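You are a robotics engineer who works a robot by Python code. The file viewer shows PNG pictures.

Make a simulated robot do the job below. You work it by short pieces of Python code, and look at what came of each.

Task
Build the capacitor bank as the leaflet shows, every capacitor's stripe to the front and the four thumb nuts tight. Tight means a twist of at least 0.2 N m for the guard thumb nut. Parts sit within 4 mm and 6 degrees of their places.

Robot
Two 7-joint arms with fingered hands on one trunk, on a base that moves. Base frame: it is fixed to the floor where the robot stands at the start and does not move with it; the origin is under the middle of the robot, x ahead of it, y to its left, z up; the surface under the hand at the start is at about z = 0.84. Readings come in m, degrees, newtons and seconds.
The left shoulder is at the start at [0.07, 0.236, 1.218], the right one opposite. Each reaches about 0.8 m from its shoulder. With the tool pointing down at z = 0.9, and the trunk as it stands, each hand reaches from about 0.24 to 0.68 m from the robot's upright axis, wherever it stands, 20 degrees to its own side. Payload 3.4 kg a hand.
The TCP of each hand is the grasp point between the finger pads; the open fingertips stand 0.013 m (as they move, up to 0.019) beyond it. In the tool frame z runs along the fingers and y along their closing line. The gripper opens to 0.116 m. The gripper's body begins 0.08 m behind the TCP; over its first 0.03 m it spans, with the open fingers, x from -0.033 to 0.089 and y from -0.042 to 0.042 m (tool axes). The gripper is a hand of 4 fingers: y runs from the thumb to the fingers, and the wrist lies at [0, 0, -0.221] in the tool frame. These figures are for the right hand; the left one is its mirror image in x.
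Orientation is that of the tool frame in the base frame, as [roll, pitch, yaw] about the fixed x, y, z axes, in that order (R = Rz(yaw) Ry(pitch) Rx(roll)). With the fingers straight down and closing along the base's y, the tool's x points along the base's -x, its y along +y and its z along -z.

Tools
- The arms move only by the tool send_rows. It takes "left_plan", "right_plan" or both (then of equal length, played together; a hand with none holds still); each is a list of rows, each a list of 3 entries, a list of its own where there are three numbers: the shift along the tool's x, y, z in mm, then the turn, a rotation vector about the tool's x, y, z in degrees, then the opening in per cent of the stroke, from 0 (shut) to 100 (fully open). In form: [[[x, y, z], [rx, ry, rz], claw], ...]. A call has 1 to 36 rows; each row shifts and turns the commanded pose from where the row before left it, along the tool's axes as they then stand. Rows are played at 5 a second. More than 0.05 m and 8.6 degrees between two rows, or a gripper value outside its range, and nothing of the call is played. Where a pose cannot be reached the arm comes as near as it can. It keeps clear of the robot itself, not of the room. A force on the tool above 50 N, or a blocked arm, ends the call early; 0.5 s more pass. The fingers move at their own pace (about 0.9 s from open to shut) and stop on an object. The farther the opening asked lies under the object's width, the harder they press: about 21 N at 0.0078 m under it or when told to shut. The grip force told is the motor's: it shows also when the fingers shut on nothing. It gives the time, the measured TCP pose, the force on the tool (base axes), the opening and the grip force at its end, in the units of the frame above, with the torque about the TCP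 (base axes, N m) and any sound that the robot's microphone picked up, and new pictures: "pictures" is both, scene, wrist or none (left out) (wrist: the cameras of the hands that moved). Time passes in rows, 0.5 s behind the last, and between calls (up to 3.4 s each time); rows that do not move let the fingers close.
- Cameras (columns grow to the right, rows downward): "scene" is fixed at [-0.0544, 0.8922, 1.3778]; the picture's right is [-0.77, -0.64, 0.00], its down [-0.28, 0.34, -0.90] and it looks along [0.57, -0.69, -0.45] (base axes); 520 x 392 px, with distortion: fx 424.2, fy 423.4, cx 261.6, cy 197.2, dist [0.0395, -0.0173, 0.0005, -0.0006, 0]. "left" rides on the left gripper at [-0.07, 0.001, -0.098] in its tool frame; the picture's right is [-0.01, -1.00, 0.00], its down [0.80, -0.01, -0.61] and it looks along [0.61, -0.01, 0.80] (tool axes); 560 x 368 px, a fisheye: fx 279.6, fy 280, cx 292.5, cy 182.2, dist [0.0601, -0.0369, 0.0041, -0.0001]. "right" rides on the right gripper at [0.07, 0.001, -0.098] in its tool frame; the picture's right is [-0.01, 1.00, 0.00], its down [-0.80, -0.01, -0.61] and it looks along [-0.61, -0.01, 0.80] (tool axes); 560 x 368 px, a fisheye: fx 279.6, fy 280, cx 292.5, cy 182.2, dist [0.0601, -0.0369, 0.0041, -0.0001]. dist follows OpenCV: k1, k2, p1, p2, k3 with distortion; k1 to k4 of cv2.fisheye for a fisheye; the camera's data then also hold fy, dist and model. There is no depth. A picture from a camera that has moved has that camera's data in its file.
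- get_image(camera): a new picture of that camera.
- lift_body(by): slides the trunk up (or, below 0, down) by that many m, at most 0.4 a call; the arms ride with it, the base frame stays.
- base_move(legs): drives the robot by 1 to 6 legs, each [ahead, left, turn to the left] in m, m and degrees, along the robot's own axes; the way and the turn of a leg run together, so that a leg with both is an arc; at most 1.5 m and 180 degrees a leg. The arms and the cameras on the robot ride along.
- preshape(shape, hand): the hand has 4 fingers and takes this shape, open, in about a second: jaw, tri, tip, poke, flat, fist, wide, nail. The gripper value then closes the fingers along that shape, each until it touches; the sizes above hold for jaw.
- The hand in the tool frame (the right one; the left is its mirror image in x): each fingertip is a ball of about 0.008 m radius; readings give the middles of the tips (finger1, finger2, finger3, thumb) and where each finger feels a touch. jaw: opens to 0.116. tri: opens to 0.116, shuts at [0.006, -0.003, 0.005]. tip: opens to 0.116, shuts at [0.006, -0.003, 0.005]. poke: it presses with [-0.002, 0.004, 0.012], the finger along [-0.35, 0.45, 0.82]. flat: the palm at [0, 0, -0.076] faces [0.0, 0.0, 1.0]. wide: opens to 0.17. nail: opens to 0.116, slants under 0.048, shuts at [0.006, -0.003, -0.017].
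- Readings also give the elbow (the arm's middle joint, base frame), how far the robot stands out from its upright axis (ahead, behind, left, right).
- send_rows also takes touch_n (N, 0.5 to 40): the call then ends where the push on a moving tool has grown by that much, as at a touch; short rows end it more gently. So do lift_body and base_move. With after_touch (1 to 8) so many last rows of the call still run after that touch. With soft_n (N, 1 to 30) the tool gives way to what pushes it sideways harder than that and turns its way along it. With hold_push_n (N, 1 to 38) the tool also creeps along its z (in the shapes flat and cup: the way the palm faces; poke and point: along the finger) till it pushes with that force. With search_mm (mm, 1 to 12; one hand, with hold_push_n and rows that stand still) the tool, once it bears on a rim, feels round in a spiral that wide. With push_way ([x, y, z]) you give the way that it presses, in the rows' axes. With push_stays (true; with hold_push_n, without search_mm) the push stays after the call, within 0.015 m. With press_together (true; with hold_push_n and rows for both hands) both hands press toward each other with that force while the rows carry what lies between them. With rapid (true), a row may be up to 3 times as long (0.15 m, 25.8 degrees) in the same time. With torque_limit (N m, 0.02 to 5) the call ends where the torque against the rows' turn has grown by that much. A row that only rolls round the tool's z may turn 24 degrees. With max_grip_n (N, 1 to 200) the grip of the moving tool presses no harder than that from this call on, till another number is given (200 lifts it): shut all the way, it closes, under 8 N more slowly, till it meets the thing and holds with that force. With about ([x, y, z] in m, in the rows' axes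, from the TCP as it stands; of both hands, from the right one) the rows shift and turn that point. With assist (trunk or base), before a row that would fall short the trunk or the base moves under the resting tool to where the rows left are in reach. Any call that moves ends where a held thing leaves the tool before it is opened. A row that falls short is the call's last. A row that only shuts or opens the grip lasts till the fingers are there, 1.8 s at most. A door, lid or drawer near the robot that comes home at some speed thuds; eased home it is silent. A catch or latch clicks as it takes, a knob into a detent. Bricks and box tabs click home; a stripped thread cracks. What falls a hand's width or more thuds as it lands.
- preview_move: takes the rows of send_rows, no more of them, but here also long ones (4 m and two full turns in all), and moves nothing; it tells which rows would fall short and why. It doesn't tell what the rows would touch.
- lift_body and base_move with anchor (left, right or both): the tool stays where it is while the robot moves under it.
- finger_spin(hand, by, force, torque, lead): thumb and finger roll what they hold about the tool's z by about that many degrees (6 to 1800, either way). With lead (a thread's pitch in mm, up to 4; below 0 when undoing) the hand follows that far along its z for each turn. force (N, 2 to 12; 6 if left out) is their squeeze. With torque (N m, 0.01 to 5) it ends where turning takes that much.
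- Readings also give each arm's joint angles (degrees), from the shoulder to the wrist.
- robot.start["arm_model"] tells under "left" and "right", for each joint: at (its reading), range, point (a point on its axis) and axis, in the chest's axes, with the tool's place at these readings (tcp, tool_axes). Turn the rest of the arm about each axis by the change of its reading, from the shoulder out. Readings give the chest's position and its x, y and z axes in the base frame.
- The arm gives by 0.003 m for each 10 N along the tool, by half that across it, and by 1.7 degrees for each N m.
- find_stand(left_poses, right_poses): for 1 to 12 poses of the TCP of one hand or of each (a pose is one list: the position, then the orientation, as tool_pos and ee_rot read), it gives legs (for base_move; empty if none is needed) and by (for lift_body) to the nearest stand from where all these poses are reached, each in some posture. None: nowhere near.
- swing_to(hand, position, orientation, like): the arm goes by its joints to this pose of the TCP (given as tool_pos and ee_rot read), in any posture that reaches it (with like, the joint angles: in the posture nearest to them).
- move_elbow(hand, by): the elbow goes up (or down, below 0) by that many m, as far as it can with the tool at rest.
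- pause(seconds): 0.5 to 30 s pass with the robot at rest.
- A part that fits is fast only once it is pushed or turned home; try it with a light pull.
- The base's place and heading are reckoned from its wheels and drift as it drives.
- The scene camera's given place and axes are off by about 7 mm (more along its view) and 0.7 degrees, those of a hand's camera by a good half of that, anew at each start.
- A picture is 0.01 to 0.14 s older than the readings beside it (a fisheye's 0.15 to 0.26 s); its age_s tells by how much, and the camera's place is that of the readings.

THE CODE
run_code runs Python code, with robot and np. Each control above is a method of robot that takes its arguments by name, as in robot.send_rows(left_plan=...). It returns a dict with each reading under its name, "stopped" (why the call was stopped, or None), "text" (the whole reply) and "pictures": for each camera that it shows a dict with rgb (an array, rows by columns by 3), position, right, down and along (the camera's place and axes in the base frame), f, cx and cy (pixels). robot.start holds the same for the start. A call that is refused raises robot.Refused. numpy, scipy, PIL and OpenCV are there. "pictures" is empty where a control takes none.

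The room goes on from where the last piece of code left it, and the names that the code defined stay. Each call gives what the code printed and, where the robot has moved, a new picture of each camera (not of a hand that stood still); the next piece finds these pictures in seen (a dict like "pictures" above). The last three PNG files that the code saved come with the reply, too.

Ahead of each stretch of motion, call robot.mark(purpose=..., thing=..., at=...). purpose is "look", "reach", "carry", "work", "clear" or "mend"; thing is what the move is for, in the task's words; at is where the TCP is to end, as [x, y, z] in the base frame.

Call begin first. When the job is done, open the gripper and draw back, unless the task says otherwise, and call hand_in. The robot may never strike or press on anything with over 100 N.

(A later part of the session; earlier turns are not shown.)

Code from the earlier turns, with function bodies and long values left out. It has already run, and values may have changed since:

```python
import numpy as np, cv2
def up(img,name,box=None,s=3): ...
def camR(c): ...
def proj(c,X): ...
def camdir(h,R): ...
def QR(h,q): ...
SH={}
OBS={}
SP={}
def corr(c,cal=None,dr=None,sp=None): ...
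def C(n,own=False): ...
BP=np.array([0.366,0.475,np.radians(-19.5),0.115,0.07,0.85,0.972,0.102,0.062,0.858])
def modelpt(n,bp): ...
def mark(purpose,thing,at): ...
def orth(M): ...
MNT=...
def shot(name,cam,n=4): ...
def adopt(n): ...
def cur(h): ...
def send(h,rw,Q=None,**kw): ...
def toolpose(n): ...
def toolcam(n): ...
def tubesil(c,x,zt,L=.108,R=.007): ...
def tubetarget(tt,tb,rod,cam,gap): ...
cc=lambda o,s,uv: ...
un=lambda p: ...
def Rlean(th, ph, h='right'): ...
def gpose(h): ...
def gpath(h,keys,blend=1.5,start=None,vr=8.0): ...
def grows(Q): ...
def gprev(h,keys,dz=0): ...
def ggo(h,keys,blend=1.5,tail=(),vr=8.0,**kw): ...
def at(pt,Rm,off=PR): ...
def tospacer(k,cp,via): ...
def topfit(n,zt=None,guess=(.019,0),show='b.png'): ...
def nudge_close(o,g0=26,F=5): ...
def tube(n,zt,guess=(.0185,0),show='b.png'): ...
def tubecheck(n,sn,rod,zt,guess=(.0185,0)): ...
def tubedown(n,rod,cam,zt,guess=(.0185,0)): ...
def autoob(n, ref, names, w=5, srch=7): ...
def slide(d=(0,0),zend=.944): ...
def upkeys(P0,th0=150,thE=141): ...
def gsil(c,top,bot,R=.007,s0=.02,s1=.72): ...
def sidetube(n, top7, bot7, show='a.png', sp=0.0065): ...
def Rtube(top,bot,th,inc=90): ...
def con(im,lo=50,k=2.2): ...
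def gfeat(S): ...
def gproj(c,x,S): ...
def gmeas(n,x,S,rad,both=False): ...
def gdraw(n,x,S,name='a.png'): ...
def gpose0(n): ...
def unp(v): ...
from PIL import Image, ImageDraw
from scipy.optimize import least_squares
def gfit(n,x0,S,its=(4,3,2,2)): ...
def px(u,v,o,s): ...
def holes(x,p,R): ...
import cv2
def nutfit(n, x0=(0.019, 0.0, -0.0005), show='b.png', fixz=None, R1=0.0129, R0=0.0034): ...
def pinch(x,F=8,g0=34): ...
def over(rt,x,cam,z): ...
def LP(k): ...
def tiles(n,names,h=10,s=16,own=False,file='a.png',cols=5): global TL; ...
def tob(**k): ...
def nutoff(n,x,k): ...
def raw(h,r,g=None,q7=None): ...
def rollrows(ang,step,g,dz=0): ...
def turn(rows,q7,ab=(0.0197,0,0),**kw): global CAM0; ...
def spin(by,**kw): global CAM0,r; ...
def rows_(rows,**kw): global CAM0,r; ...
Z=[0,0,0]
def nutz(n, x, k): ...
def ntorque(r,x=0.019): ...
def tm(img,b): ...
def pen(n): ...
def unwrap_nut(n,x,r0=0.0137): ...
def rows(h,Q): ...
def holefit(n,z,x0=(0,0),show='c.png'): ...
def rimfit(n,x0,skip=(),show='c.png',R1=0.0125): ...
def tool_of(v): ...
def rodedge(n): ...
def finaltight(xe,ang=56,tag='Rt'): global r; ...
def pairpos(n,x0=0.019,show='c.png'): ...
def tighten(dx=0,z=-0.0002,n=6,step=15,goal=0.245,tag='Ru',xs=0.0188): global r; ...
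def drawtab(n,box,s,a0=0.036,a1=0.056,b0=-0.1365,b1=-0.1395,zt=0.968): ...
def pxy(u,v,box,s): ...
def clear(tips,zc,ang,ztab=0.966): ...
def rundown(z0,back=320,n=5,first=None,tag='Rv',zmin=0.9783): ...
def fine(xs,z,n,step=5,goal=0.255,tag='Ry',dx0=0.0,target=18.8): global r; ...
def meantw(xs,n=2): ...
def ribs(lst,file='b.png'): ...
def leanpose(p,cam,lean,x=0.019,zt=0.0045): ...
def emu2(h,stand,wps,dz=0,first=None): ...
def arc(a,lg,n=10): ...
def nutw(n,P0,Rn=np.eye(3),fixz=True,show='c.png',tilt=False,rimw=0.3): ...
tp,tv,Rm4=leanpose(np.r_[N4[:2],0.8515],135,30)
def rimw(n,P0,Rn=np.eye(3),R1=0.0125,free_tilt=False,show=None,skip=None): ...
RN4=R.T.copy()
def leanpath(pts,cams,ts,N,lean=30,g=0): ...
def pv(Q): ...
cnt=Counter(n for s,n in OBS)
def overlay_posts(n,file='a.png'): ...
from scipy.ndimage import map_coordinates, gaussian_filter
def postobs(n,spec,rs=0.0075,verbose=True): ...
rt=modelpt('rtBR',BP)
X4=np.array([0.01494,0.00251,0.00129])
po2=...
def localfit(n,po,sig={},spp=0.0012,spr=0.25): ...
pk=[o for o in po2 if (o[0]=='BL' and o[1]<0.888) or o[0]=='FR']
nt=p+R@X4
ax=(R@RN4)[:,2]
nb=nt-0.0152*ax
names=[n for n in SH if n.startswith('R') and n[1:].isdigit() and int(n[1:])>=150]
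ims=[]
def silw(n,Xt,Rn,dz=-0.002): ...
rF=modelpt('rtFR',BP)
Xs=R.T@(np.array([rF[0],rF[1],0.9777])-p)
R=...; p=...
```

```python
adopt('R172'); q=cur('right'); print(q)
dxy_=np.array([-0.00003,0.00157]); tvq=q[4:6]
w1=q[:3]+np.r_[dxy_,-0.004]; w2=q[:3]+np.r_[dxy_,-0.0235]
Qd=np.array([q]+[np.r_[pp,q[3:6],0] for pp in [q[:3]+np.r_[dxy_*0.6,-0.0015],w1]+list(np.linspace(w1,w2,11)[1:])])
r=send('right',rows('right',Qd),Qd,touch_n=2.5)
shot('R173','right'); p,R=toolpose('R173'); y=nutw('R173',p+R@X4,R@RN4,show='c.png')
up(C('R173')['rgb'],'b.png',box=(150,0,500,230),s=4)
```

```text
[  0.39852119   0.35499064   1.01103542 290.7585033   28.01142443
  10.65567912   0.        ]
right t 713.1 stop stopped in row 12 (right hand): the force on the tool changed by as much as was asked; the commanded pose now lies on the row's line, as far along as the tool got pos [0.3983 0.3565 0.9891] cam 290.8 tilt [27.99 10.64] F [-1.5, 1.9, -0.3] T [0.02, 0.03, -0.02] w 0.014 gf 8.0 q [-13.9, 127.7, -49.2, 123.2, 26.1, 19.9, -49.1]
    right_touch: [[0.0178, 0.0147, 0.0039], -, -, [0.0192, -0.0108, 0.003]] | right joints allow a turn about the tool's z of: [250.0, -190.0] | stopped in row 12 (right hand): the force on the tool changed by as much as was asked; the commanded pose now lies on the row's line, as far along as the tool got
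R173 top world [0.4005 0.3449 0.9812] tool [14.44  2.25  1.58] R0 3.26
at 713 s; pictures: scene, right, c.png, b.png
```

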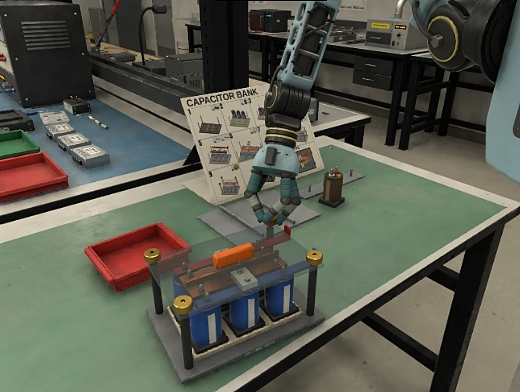

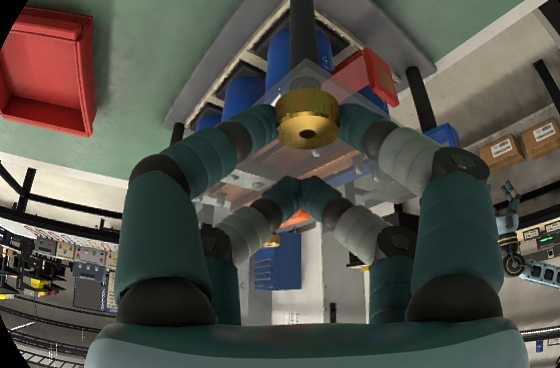

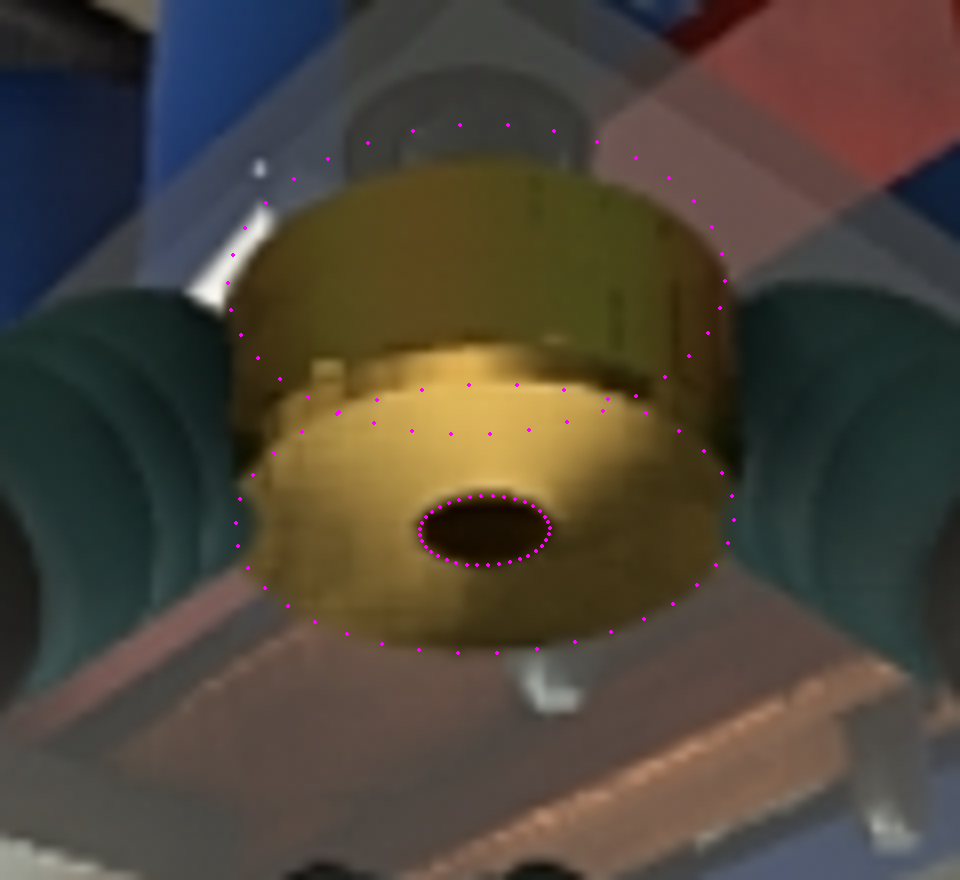

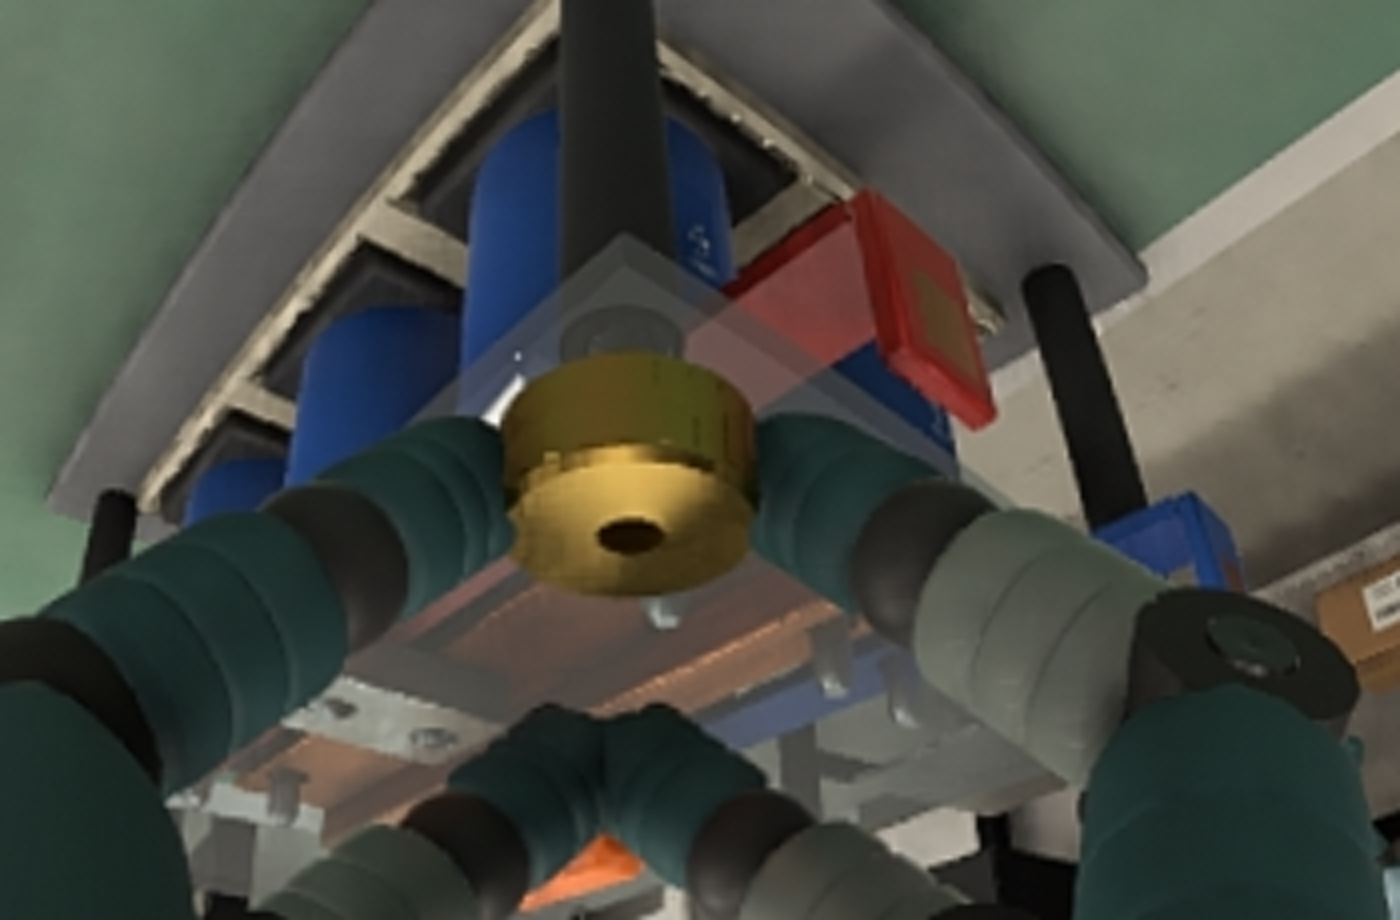

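```python
po3=postobs('R173',[('BL',np.arange(0.856,0.88,0.005),0.0068),('FR',np.arange(0.856,0.905,0.006),0.0068)])
tiles('R173',['P3w','P4r','P4w','P1w','P2r'])
```

```text
BL offset mm [ 0.29 -0.    0.21  0.42  0.06] radius [6.6 6.7 6.7 6.4 6.7]
FR offset mm [-0.42 -0.45 -0.56 -0.4  -0.52 -0.37 -0.5  -0.48 -0.41] radius [6.8 6.9 6.9 6.9 6.9 6.8 6.9 6.9 6.9]
at 713 s; pictures: a.png
```

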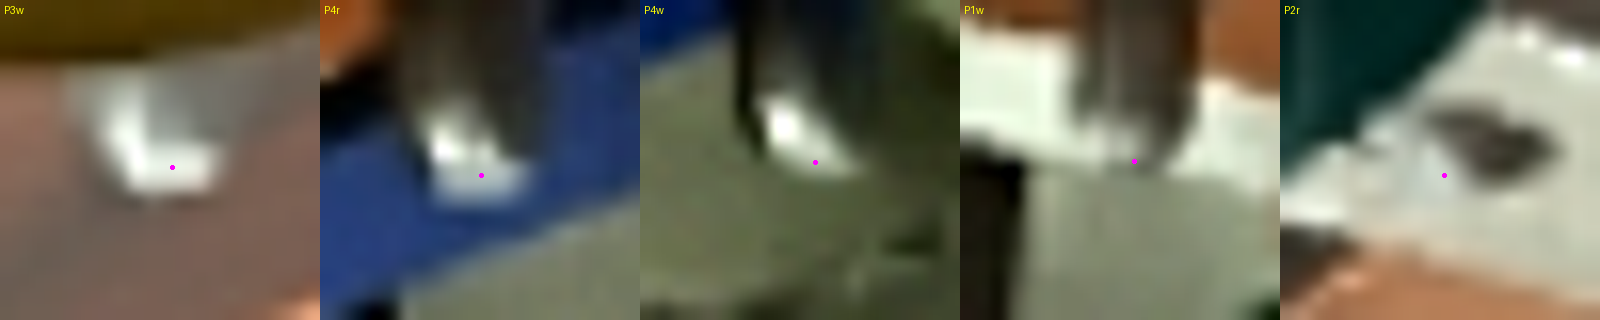

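```python
tob(P3w=(174,168),P4r=(482,180),P4w=(820,162),P1w=(1134,163))
localfit('R173',po3); adopt('R173'); q=cur('right'); print(q)
goal=np.array([rt[0],rt[1],0.9810]); camS=302
mark('reach','thumb nut',goal)
Rq=QR('right',q); 
# un-lean about the nut while it passes from the front pair to the middle of the hand
Qs=[q.copy()]; Qs[0][6]=30
for s_ in np.array([0.1,0.28,0.48,0.68,0.88,1.0]):
    c_=q[3]+(camS-q[3])*s_; ln=30*(1-s_)
    pc_=q[:3]+Rq@np.array([0.019,0,0.0045]); pe=goal+[0,0,-0.0045]
    t_,tv_,_=leanpose(pc_+(pe-pc_)*s_+[0,0,0.002*np.sin(np.pi*s_)],c_,ln,x=0.019*(1-s_))
    Qs.append(np.r_[t_,c_,tv_,30 if s_<0.8 else 30-15*(s_-0.68)/0.32])
Qs=np.array(Qs); print(Qs.round(4))
for x in Qs:
    Rx=QR('right',x); yy=0.008+0.058*x[6]/100
    T=np.array([x[:3]+Rx@np.array([a,b*yy,0.0045]) for a in (0.019,-0.019) for b in (1,-1)])
    print('tip radius',(np.linalg.norm(T[:,:2]-rt[:2],axis=1)*1e3).round(1),'z',T[:,2].round(4))
rw=[[Z,Z,30]]*2+rows('right',Qs)+[[Z,Z,15]]
print(robot.preview_move(right_plan=rw)['text'][:150])
```

```text
sp [-0.1   0.47 -0.54] [ 0.03  0.01 -0.01] sd [0.54 0.46 0.54] res [-0.   0.1  0.4 -0.5 -0.   0.2 -0.4 -0.1  0.2 -0.1  0.2  0.4 -0.1  0.
 -0.  -0.2  0.  -0.2  0.1 -0.2 -0.1  0.  -0.1  0.4 -0.4  0.1  0.  -0.1]
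[  0.39839602   0.35713178   0.98926933 290.765548    27.9943833
  10.64164864   0.        ]
[[  0.3984   0.3571   0.9893 290.7655  27.9944  10.6416  30.    ]
 [  0.3982   0.3561   0.9883 291.889   25.0535  10.0659  30.    ]
 [  0.3982   0.354    0.9868 293.9112  19.7462   8.7549  30.    ]
 [  0.3985   0.3513   0.9852 296.1581  14.0023   6.8772  30.    ]
 [  0.3991   0.3485   0.9834 298.405    8.4442   4.5667  30.    ]
 [  0.4      0.3456   0.9818 300.6519   3.097    1.8354  20.625 ]
 [  0.4007   0.3439   0.981  302.       0.       0.      15.    ]]
tip radius [22.9 28.  39.2 42.4] z [0.9759 0.9759 0.9949 0.9948]
tip radius [23.3 27.8 38.8 41.7] z [0.9757 0.9757 0.993  0.993 ]
tip radius [24.3 27.8 37.8 40.2] z [0.9756 0.9756 0.9896 0.9896]
tip radius [25.9 28.3 36.3 38.1] z [0.9757 0.9757 0.9859 0.9859]
tip radius [27.9 29.3 34.6 35.7] z [0.9758 0.9758 0.9822 0.9822]
tip radius [25.9 26.3 28.8 29.2] z [0.9761 0.9761 0.9785 0.9785]
tip radius [25.3 25.3 25.3 25.3] z [0.9765 0.9765 0.9765 0.9765]
every row is in reach
right fingertips at the last pose, as now bent (base frame): [[0.395, 0.315, 0.978], [0.387, 0.354, 0.978], [0.394, 0.359, 0.978
at 713 s; pictures: scene
```

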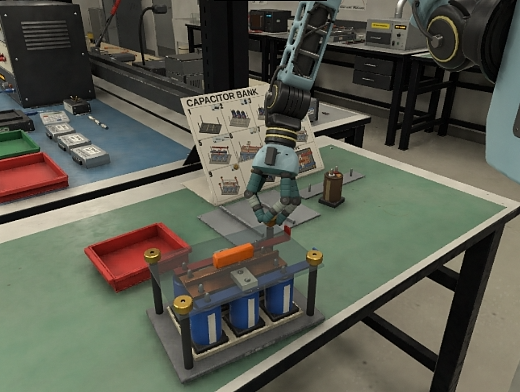

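```python
Qs[:,6]=34; Qs[-1,6]=27
rw=[[Z,Z,34]]*2+rows('right',Qs)+[[Z,Z,20],[Z,Z,15]]
r=send('right',rw,Qs)
shot('R174','right'); x=holefit('R174',r['right_tool_pos'][2]-0.981); 
tiles('R174',['P3r','P3w','P2r','P2w','P4r','P4w','P5r','P5w','P1r','P1w'])
```

```text
right t 717.5 stop None pos [0.4006 0.3439 0.9812] cam 301.9 tilt [ 0.02 -0.03] F [-0.3, -0.2, -0.6] T [0.02, -0.03, 0.0] w 0.0169 gf 0.1 q [-32.2, 145.6, -26.3, 128.3, -58.4, 13.0, 45.0]
    right_mean force: [-0.08, -0.01, 0.05] | right joints allow a turn about the tool's z of: [130.0, -230.0]
hole in tool mm [-0.14 -0.12  1.4   3.25]
at 718 s; pictures: scene, right, c.png, a.png
```

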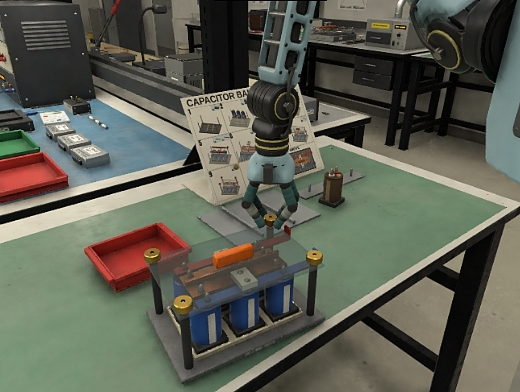

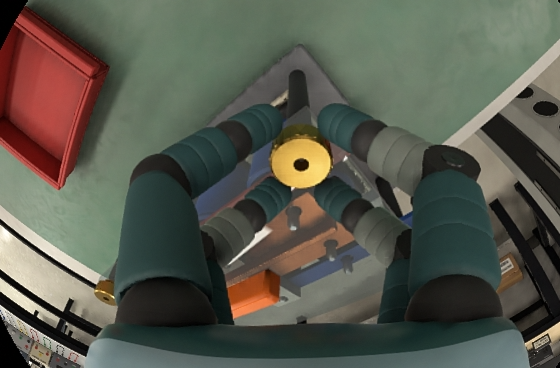

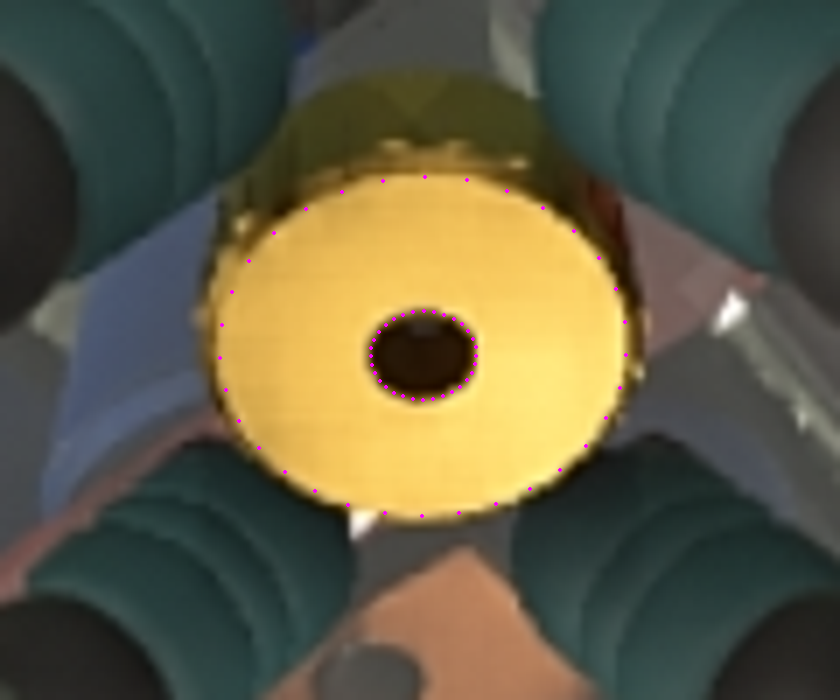

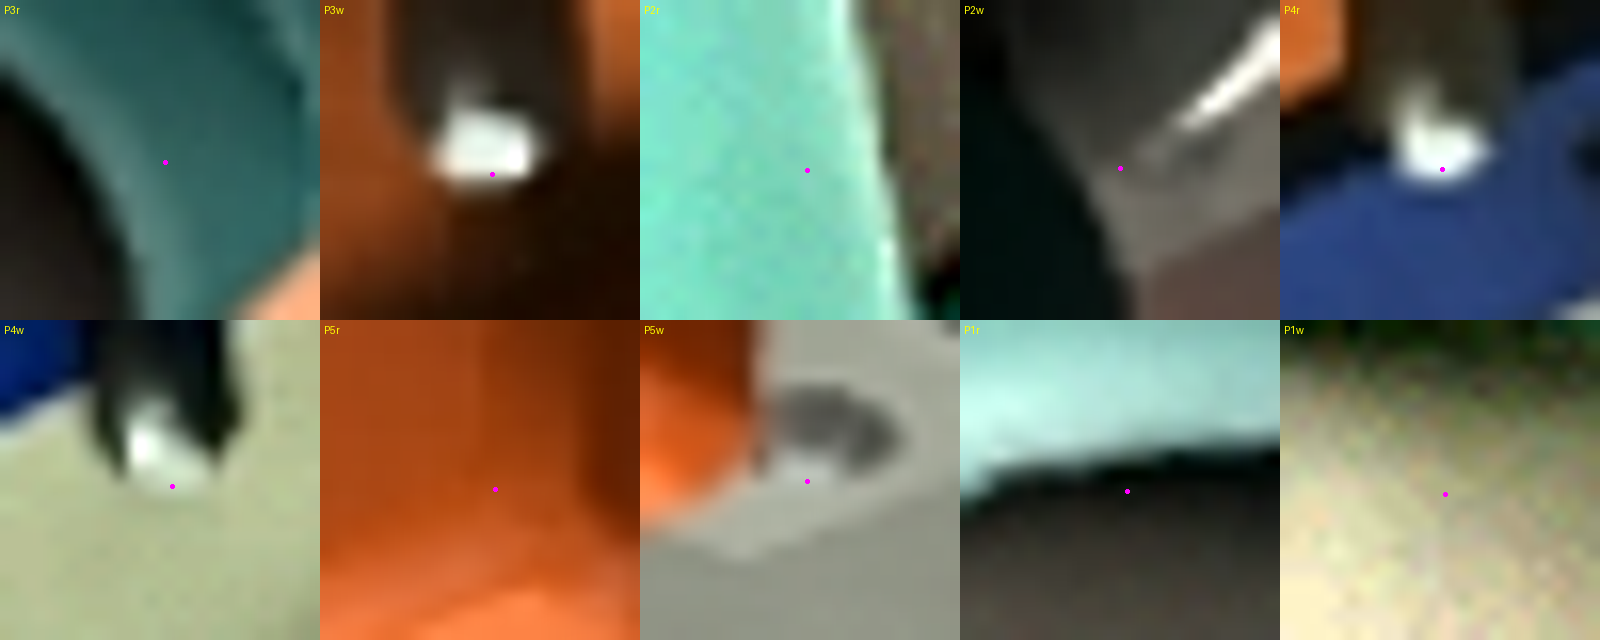

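```python
tob(P3w=(486,154),P4r=(1444,154),P4w=(168,470),P5w=(806,470))
localfit('R174',[]); p,R=toolpose('R174'); print(p); nutz('R174',np.r_[x,0.0125,0.00325],'BR')
for a in (130,200,260,300,320,340,-100,-200):
    t=robot.preview_move(right_plan=rollrows(a,24,15))['text']; print(a,t.split('\nright fingertips')[0][:230])
```

```text
sp [-0.35  0.41  0.23] [ 0.02  0.03 -0.03] sd [0.7  0.72 0.85] res [ 0.3  0.3 -0.6 -0.2  0.3  0.1 -0.1 -0.2 -0.3  0.3  0.2  0.1  0.1 -0.1]
[0.40020672 0.34424802 0.98134142]
nut top z 0.981 in tool [ 0.56 -0.15  0.35] miss [0.06 0.04] R1 12.37 R0 3.22
130 every row is in reach
200 right hand would fall short: row 7, 8, 9 (row 7: joint 2, 7 at its end (1 is at the shoulder); short by 0.002 m and 19.0 degrees; another posture of the arm reaches the last pose; with assist the robot looks for a place from which
260 right hand would fall short: row 6, 7, 8, 9, 10, 11 (row 6: joint 2, 7 at its end (1 is at the shoulder); short by 0.002 m and 4.0 degrees; another posture of the arm reaches the last pose; with assist the robot looks for a place 
300 right hand would fall short: row 7, 8, 9, 10, 11, 12, 13 (row 7: joint 2, 7 at its end (1 is at the shoulder); short by 0.002 m and 23.0 degrees; another posture of the arm reaches the last pose; with assist the robot looks for a 
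320 right hand would fall short: row 7, 8, 9, 10, 11, 12, 13, 14 (row 7: joint 2, 7 at its end (1 is at the shoulder); short by 0.002 m and 23.0 degrees; another posture of the arm reaches the last pose; with assist the robot looks fo
340 right hand would fall short: row 7, 8, 9, 10, 11, 12, 13, 14, 15 (row 7: joint 2, 7 at its end (1 is at the shoulder); short by 0.002 m and 19.0 degrees; another posture of the arm reaches the last pose; with assist the robot look
-100 every row is in reach
-200 every row is in reach
at 718 s; pictures: scene
```

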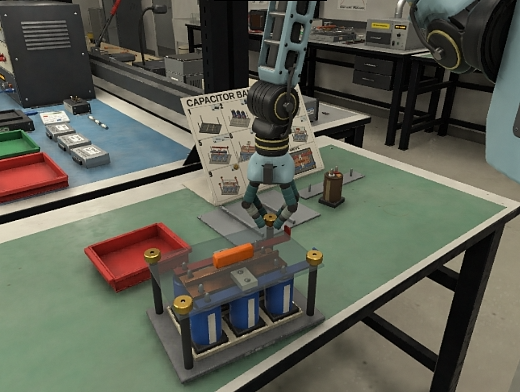

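```python
adopt('R174'); mark('work','thumb nut',[rt[0],rt[1],0.979])
rows_([[[0.5,-0.15,0.7],Z,0],[Z,Z,0]]+rollrows(115,24,0),torque_limit=0.14,max_grip_n=14)
shot('R175','right',2); x=holefit('R175',0.0,show='c.png')
print(r['text'])
for a in (-300,-320,-330):
    t=robot.preview_move(right_plan=rollrows(a,24,15))['text']; print(a,t.split('\nright fingertips')[0][:230])
```

```text
right t 720.2 stop None pos [0.4002 0.3429 0.9792] cam 187.0 tilt [-0.11  0.09] F [-0.7, 0.4, -0.1] T [0.02, 0.01, 0.04] w 0.0001 gf 10.0 q [-28.7, 139.3, -26.0, 127.9, -70.4, 18.8, 168.4]
    right joints allow a turn about the tool's z of: [20.0, -340.0]
hole in tool mm [-0.76  0.37  0.    3.26]
t: 720.2
left_tool_pos: [-0.328, 0.6483, 0.8008]
left_ee_rot: [-179.8, 0.1, -48.9]
left_ft_force: [-0.6, -0.4, 0.6]
left_wrist_torque: [-0.01, -0.02, -0.03]
left_grip_width: 0.0474
left_grip_force: 0.1
left_shape: jaw
left_fingertips: [[-0.0187, 0.0305, 0.0041], [0.0194, 0.0315, 0.0033], [0.0195, -0.031, 0.0037], [-0.0195, -0.0314, 0.0039]]
left_joint angles: [-49.5, 40.3, 8.7, 115.1, -144.3, 65.4, -8.1]
left_elbow: [-0.4889, 0.4348, 1.1692]
right_tool_pos: [0.4005, 0.3404, 0.9792]
right_ee_rot: [-179.9, -0.1, -173.3]
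right_ft_force: [-0.7, 0.4, -0.1]
right_wrist_torque: [0.02, 0.01, 0.04]
right_grip_width: 0.0001
right_grip_force: 10.0
right_shape: tip
right_fingertips: [[0.0189, 0.0064, 0.0039], [-0.019, 0.0061, 0.0043], [-0.0188, -0.0034, 0.0037], [0.0195, -0.0041, 0.0038]]
right_joint angles: [-28.7, 139.3, -26.0, 127.9, -70.4, 18.8, 168.4]
right_elbow: [0.3675, 0.2361, 1.4864]
right joints allow a turn about the tool's z of: [20.0, -340.0]
trunk travel left (down, up): [-0.831, 0.109]
robot x, y, heading: [-0.0963, 0.2866, 59.8]
stands out: [0.353, 0.263, 0.485, 0.493]
chest position: [-0.0929, 0.2863, 1.3244]
chest axes: [[0.5, 0.866, -0.0009], [-0.866, 0.5, 0.0003], [0.0007, 0.0007, 1.0]]
-300 every row is in reach
-320 every row is in reach
-330 every row is in reach
at 720 s; pictures: scene, right, c.png
```

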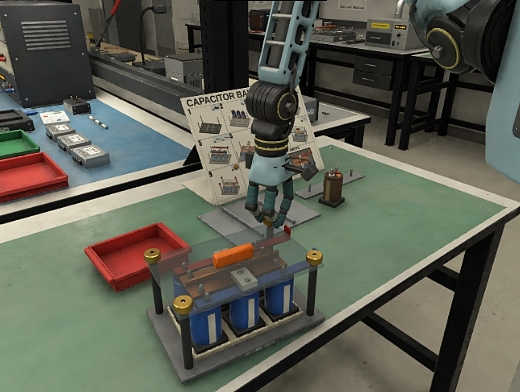

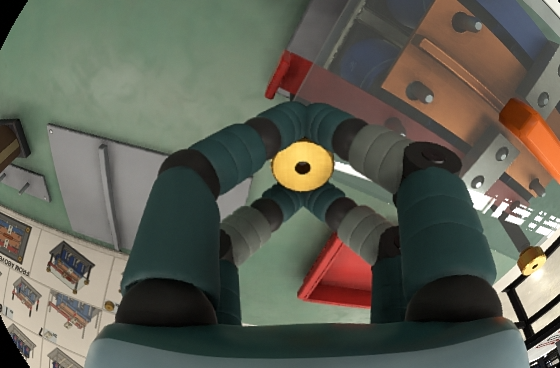

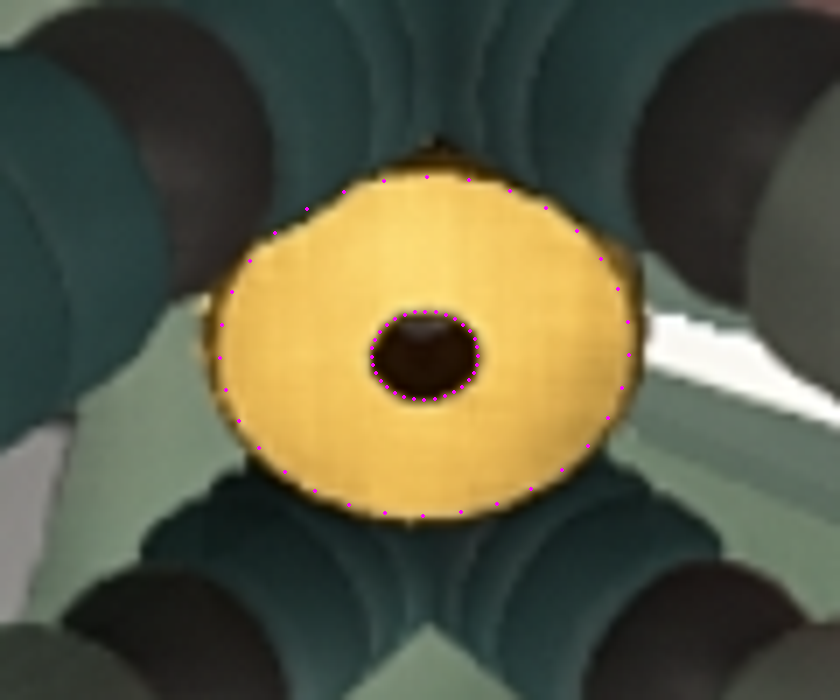

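```python
rows_([[[0,0,-1.0],Z,15],[Z,Z,15]]+rollrows(-322,24,15))
shot('R176','right',2); x=holefit('R176',0.001,show=None)
if np.hypot(x[0],x[1])<0.002 and not r['stopped']:
    rundown(0.9816,back=320,n=3,first=[0,0,1.4],tag='Rw')
```

```text
right t 724.7 stop None pos [0.4006 0.3434 0.9828] cam 509.0 tilt [-0.1  -0.17] F [0.4, -0.3, -0.4] T [0.01, 0.01, -0.01] w 0.0166 gf 0.0 q [-12.7, 120.7, -30.0, 128.2, -88.9, 38.1, -146.0]
    right joints allow a turn about the tool's z of: [340.0, -20.0]
hole in tool mm [-0.06 -0.03  1.    3.3 ]
right t 728.4 stop None pos [0.4016 0.3426 0.9805] cam 189.2 tilt [-0.1  -0.02] F [-0.8, 0.3, 0.2] T [-0.01, 0.02, 0.01] w 0.0002 gf 14.3 q [-24.1, 132.6, -26.3, 128.0, -79.5, 25.4, 171.5]
    right joints allow a turn about the tool's z of: [20.0, -340.0]
right t 732.9 stop None pos [0.4015 0.3435 0.9824] cam 509.0 tilt [ 0.03 -0.14] F [-0.3, 0.4, 0.5] T [-0.01, 0.01, -0.02] w 0.0194 gf 0.1 q [-12.8, 120.4, -30.1, 128.1, -89.3, 38.0, -145.9]
    right joints allow a turn about the tool's z of: [340.0, -20.0]
right t 737.5 stop None pos [0.4009 0.3418 0.9791] cam 189.1 tilt [-0.3  -0.05] F [-0.6, -0.3, -0.4] T [0.03, 0.01, -0.01] w 0.0002 gf 10.4 q [-23.4, 131.2, -26.2, 127.9, -81.1, 26.8, 172.4]
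    right joints allow a turn about the tool's z of: [20.0, -340.0]
right t 741.4 stop None pos [0.4017 0.3433 0.9821] cam 509.1 tilt [ 0. -0.] F [0.5, 0.5, -0.3] T [-0.01, -0.01, -0.01] w 0.0171 gf 0.1 q [-12.3, 120.4, -30.1, 128.2, -89.0, 38.4, -146.0]
    right joints allow a turn about the tool's z of: [340.0, -20.0]
right t 746.9 stop None pos [0.401  0.3433 0.9793] cam 189.1 tilt [-0.2  -0.03] F [3.1, -0.6, 0.1] T [0.0, 0.01, 0.02] w 0.0 gf 10.2 q [-24.3, 132.8, -26.1, 128.1, -79.7, 25.4, 172.1]
    right joints allow a turn about the tool's z of: [20.0, -340.0]
959.6999999999999
at 747 s; pictures: scene, a.png
```

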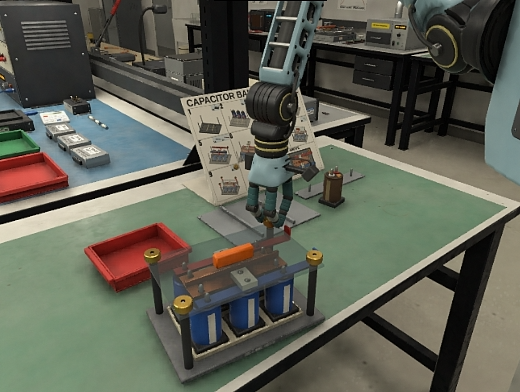

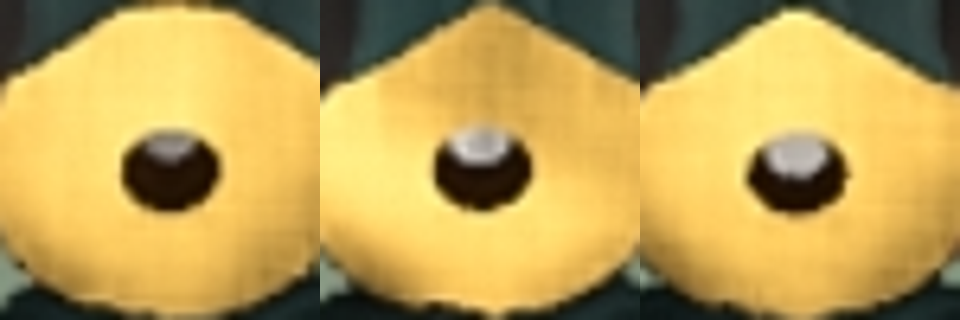

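```python
rows_([[[0,0,-2.6],Z,15],[Z,Z,15]]+rollrows(-320,24,15))
shot('R177','right',2); x=holefit('R177',0.0033,show=None)
if np.hypot(x[0],x[1])<0.002 and not r['stopped']:
    rundown(0.9812,back=320,n=1,first=[round(0.5*x[0]*1e3,2),round(0.5*x[1]*1e3,2),2.7],tag='Rx')
    print(r['stopped']); up(C('Rx0')['rgb'],'b.png',s=2)
```

```text
right t 750.8 stop None pos [0.4004 0.3437 0.982 ] cam 508.8 tilt [-0.1  -0.17] F [-0.7, -0.2, 0.9] T [0.01, 0.01, 0.03] w 0.018 gf 0.1 q [-13.1, 120.2, -29.6, 128.2, -89.6, 38.4, -145.4]
    right joints allow a turn about the tool's z of: [340.0, -20.0]
hole in tool mm [-0.76 -0.1   3.3   3.21]
right t 754.2 stop stopped in row 15 (right hand): the torque grew by the amount asked; the commanded pose is now the measured one pos [0.4009 0.3439 0.9818] cam 234.8 tilt [ 0.08 -0.06] F [-1.1, 2.4, 2.2] T [0.06, 0.03, -0.03] w 0.0 gf 14.1 q [-17.1, 123.9, -28.0, 128.1, -87.3, 34.3, 128.6]
    right joints allow a turn about the tool's z of: [70.0, -290.0] | stopped in row 15 (right hand): the torque grew by the amount asked; the commanded pose is now the measured one
274.0
stopped in row 15 (right hand): the torque grew by the amount asked; the commanded pose is now the measured one
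at 754 s; pictures: scene, right, a.png, b.png
```

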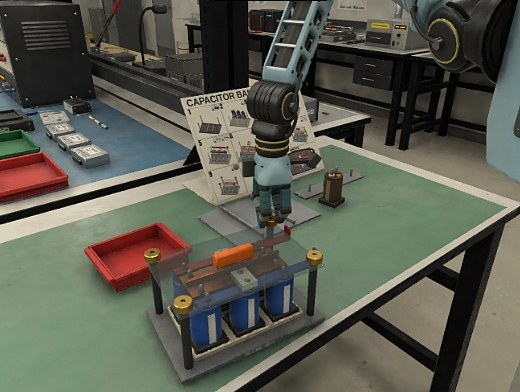

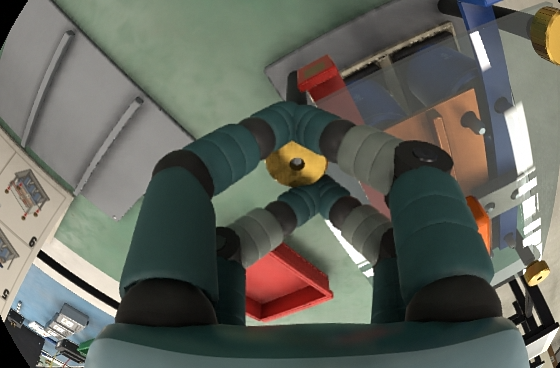

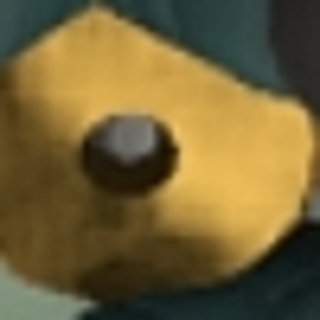

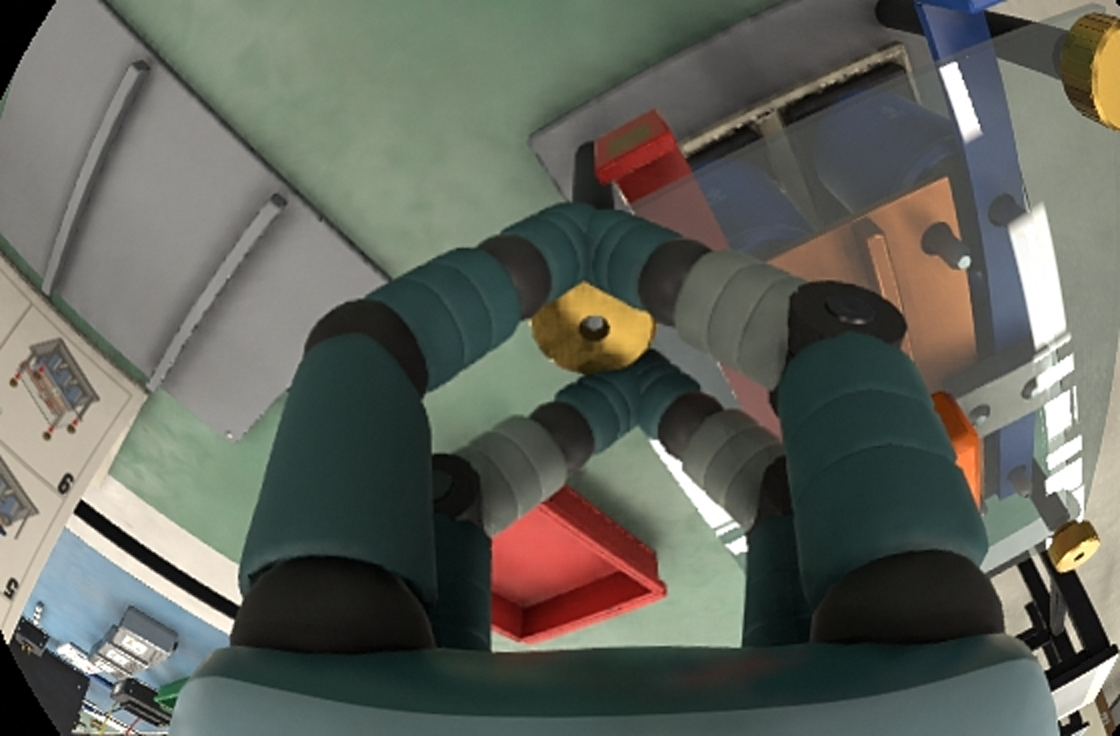

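```python
shot('R178','right'); tiles('R178',['P4r','P4w','P5r','P5w','P6w','P6r','P3w','P3r','rtFL','rtFR']); print(cur('right'))
```

```text
[ 4.00922971e-01  3.43317238e-01  9.80865506e-01  2.34781962e+02
  8.16963383e-02 -5.76689545e-02  0.00000000e+00]
at 754 s; pictures: a.png
```

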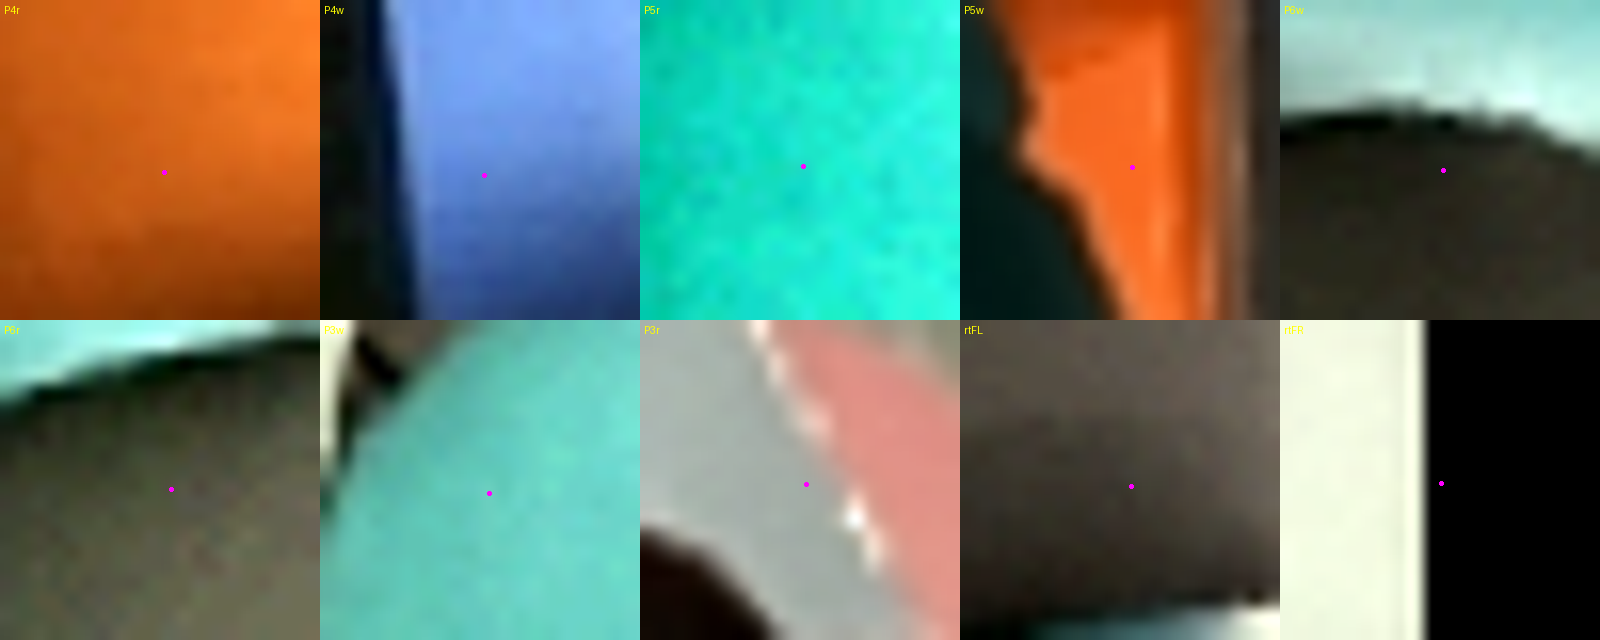

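```python
g_=robot.get_image(camera='right'); cc=g_['pictures']['right']; print(g_['text'][:1500])
Rt=orth(camR(cc))@MNT['right'].T; print(cc['position'],camdir('right',Rt))
print(r['text'])
def overlay_lm(n,file='a.png',own=False):
    c=C(n,own); im=Image.fromarray(cv2.resize(c['rgb'],None,fx=3,fy=3,interpolation=cv2.INTER_CUBIC)); dr=ImageDraw.Draw(im)
    for k in cnt:
        try: q=proj(c,LP(k))
        except Exception as e: continue
        if 0<q[0]<560 and 0<q[1]<368:
            u=(q+.5)*3; dr.ellipse([u[0]-2,u[1]-2,u[0]+2,u[1]+2],fill='magenta'); dr.text((u[0]+4,u[1]-4),k,fill='yellow')
    im.save(file)
overlay_lm('R178')
```

```text
taken
[0.3599 0.2833 1.0778] -125.3980360950261
t: 754.2
left_tool_pos: [-0.3276, 0.6485, 0.8004]
left_ee_rot: [-179.8, 0.0, -48.9]
left_ft_force: [-0.6, -0.6, 0.5]
left_wrist_torque: [0.02, 0.02, 0.0]
left_grip_width: 0.0474
left_grip_force: 0.0
left_shape: jaw
left_fingertips: [[-0.0187, 0.0305, 0.0041], [0.0194, 0.0315, 0.0033], [0.0195, -0.031, 0.0037], [-0.0195, -0.0314, 0.0039]]
left_joint angles: [-49.5, 40.4, 8.7, 115.0, -144.3, 65.3, -8.1]
left_elbow: [-0.4916, 0.4338, 1.1694]
right_tool_pos: [0.4012, 0.3413, 0.9818]
right_ee_rot: [-180.0, 0.1, -125.5]
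right_ft_force: [-1.1, 2.4, 2.2]
right_wrist_torque: [0.06, 0.03, -0.03]
right_grip_width: 0.0
right_grip_force: 14.1
right_shape: tip
right_fingertips: [[0.0195, 0.0034, 0.0014], [-0.0188, 0.0077, 0.0048], [-0.0191, 0.0021, 0.0001], [0.0189, -0.0044, 0.0034]]
right_joint angles: [-17.1, 123.9, -28.0, 128.1, -87.3, 34.3, 128.6]
right_elbow: [0.3815, 0.169, 1.4507]
right joints allow a turn about the tool's z of: [70.0, -290.0]
trunk travel left (down, up): [-0.831, 0.109]
robot x, y, heading: [-0.0963, 0.2866, 59.8]
stands out: [0.351, 0.263, 0.486, 0.543]
chest position: [-0.096, 0.2846, 1.3234]
chest axes: [[0.5, 0.866, -0.0005], [-0.866, 0.5, -0.0005], [-0.0002, 0.0007, 1.0]]
stopped in row 15 (right hand): the torque grew by the amount asked; the commanded pose is now the measured one
at 754 s; pictures: a.png
```

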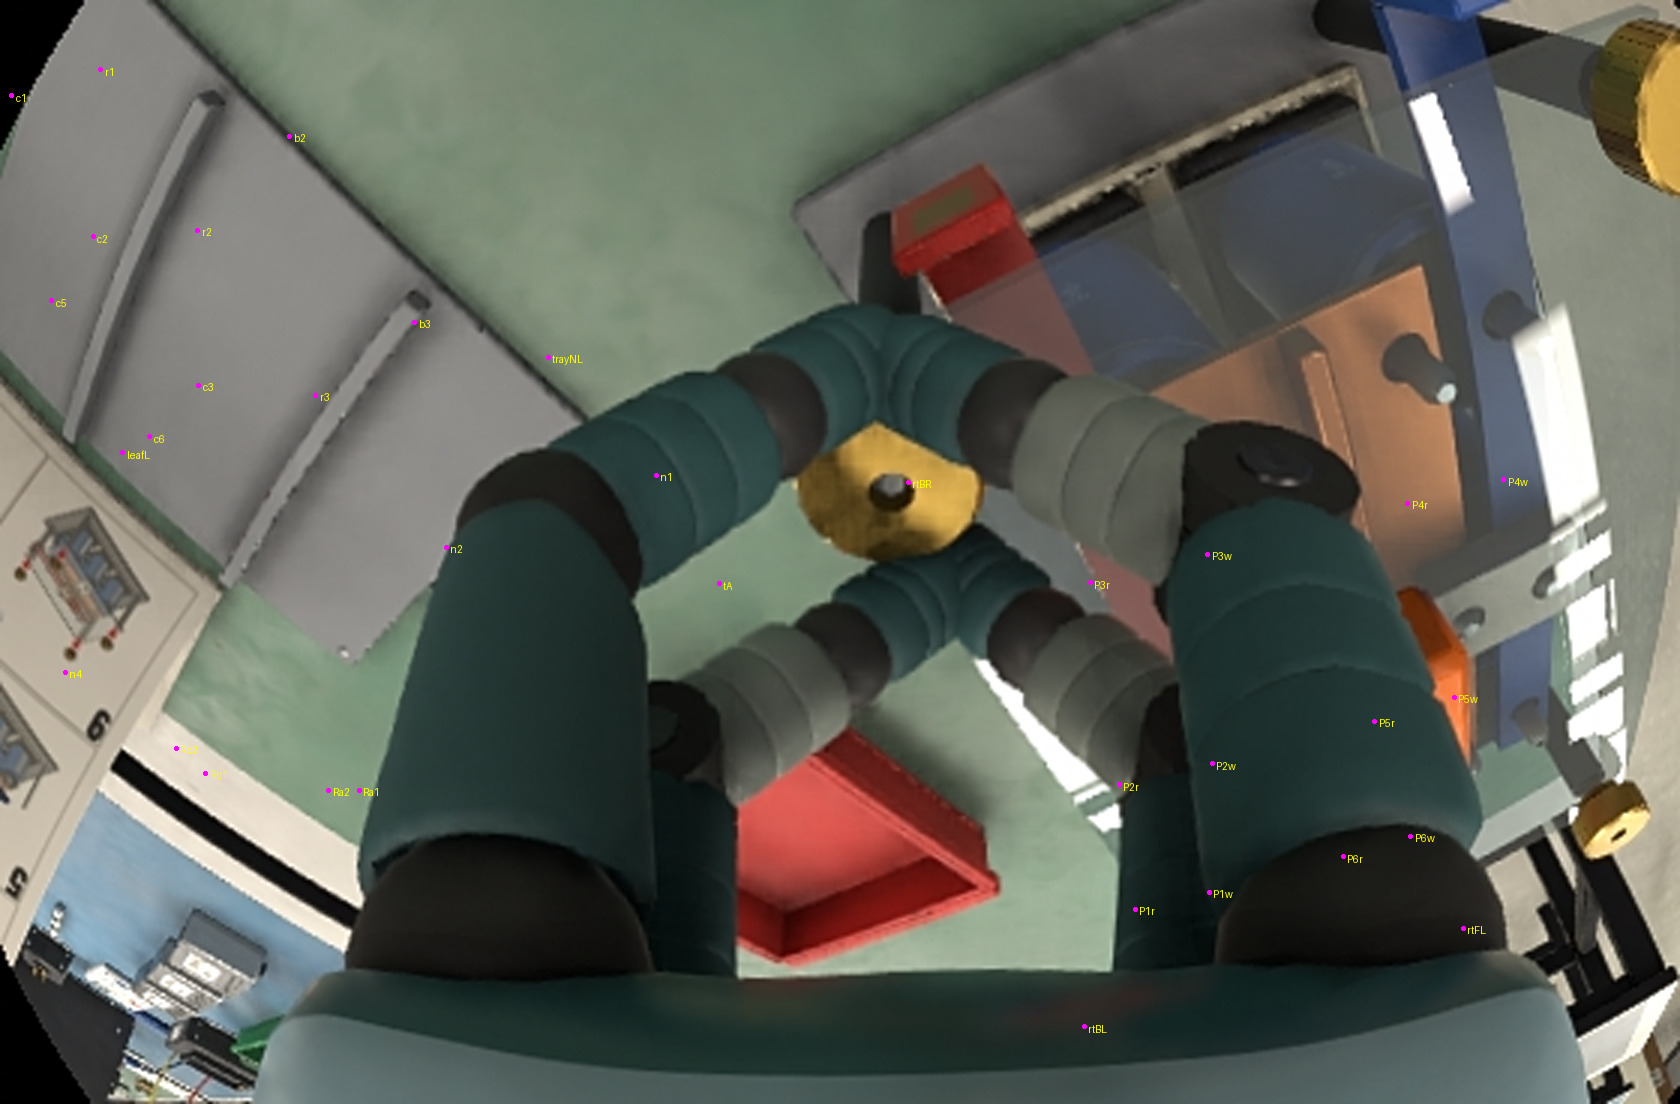

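```python
q=cur('right'); camT=272; zT=0.9797
Qs=[np.r_[q[:6],30]]
for s_ in (0.12,0.32,0.52,0.72,0.9,1.0):
    c_=q[3]+(camT-q[3])*s_
    Qs.append(np.r_[over(rt,(0.0188*s_,0),c_,q[2]+(zT-q[2])*s_**2),c_,0,0,30])
Qs=np.array(Qs)
rw=[[Z,Z,30]]*2+rows('right',Qs)+[[Z,Z,30]]*2
r=send('right',rw,Qs)
x=pairpos('R179'); tiles('R179',['P4r','P4w','P5r','P5w','P6w','P6r','P3w','P3r','rtFL','rtFR']); up(C('R179')['rgb'],'b.png',s=2)
```

```text
right t 758.1 stop None pos [0.3997 0.3627 0.9787] cam 274.1 tilt [-0.2  -0.01] F [-0.6, -0.1, -0.6] T [0.02, -0.01, 0.0] w 0.0359 gf 0.1 q [-21.1, 120.7, -21.0, 126.2, -88.6, 38.6, 91.7]
    right_mean force: [0.08, 0.34, -0.22] | right joints allow a turn about the tool's z of: [100.0, -260.0]
nut in tool mm [19.21 -1.5  -0.7  12.79  3.35] rms 0.56
at 758 s; pictures: scene, right, c.png, a.png, b.png
```

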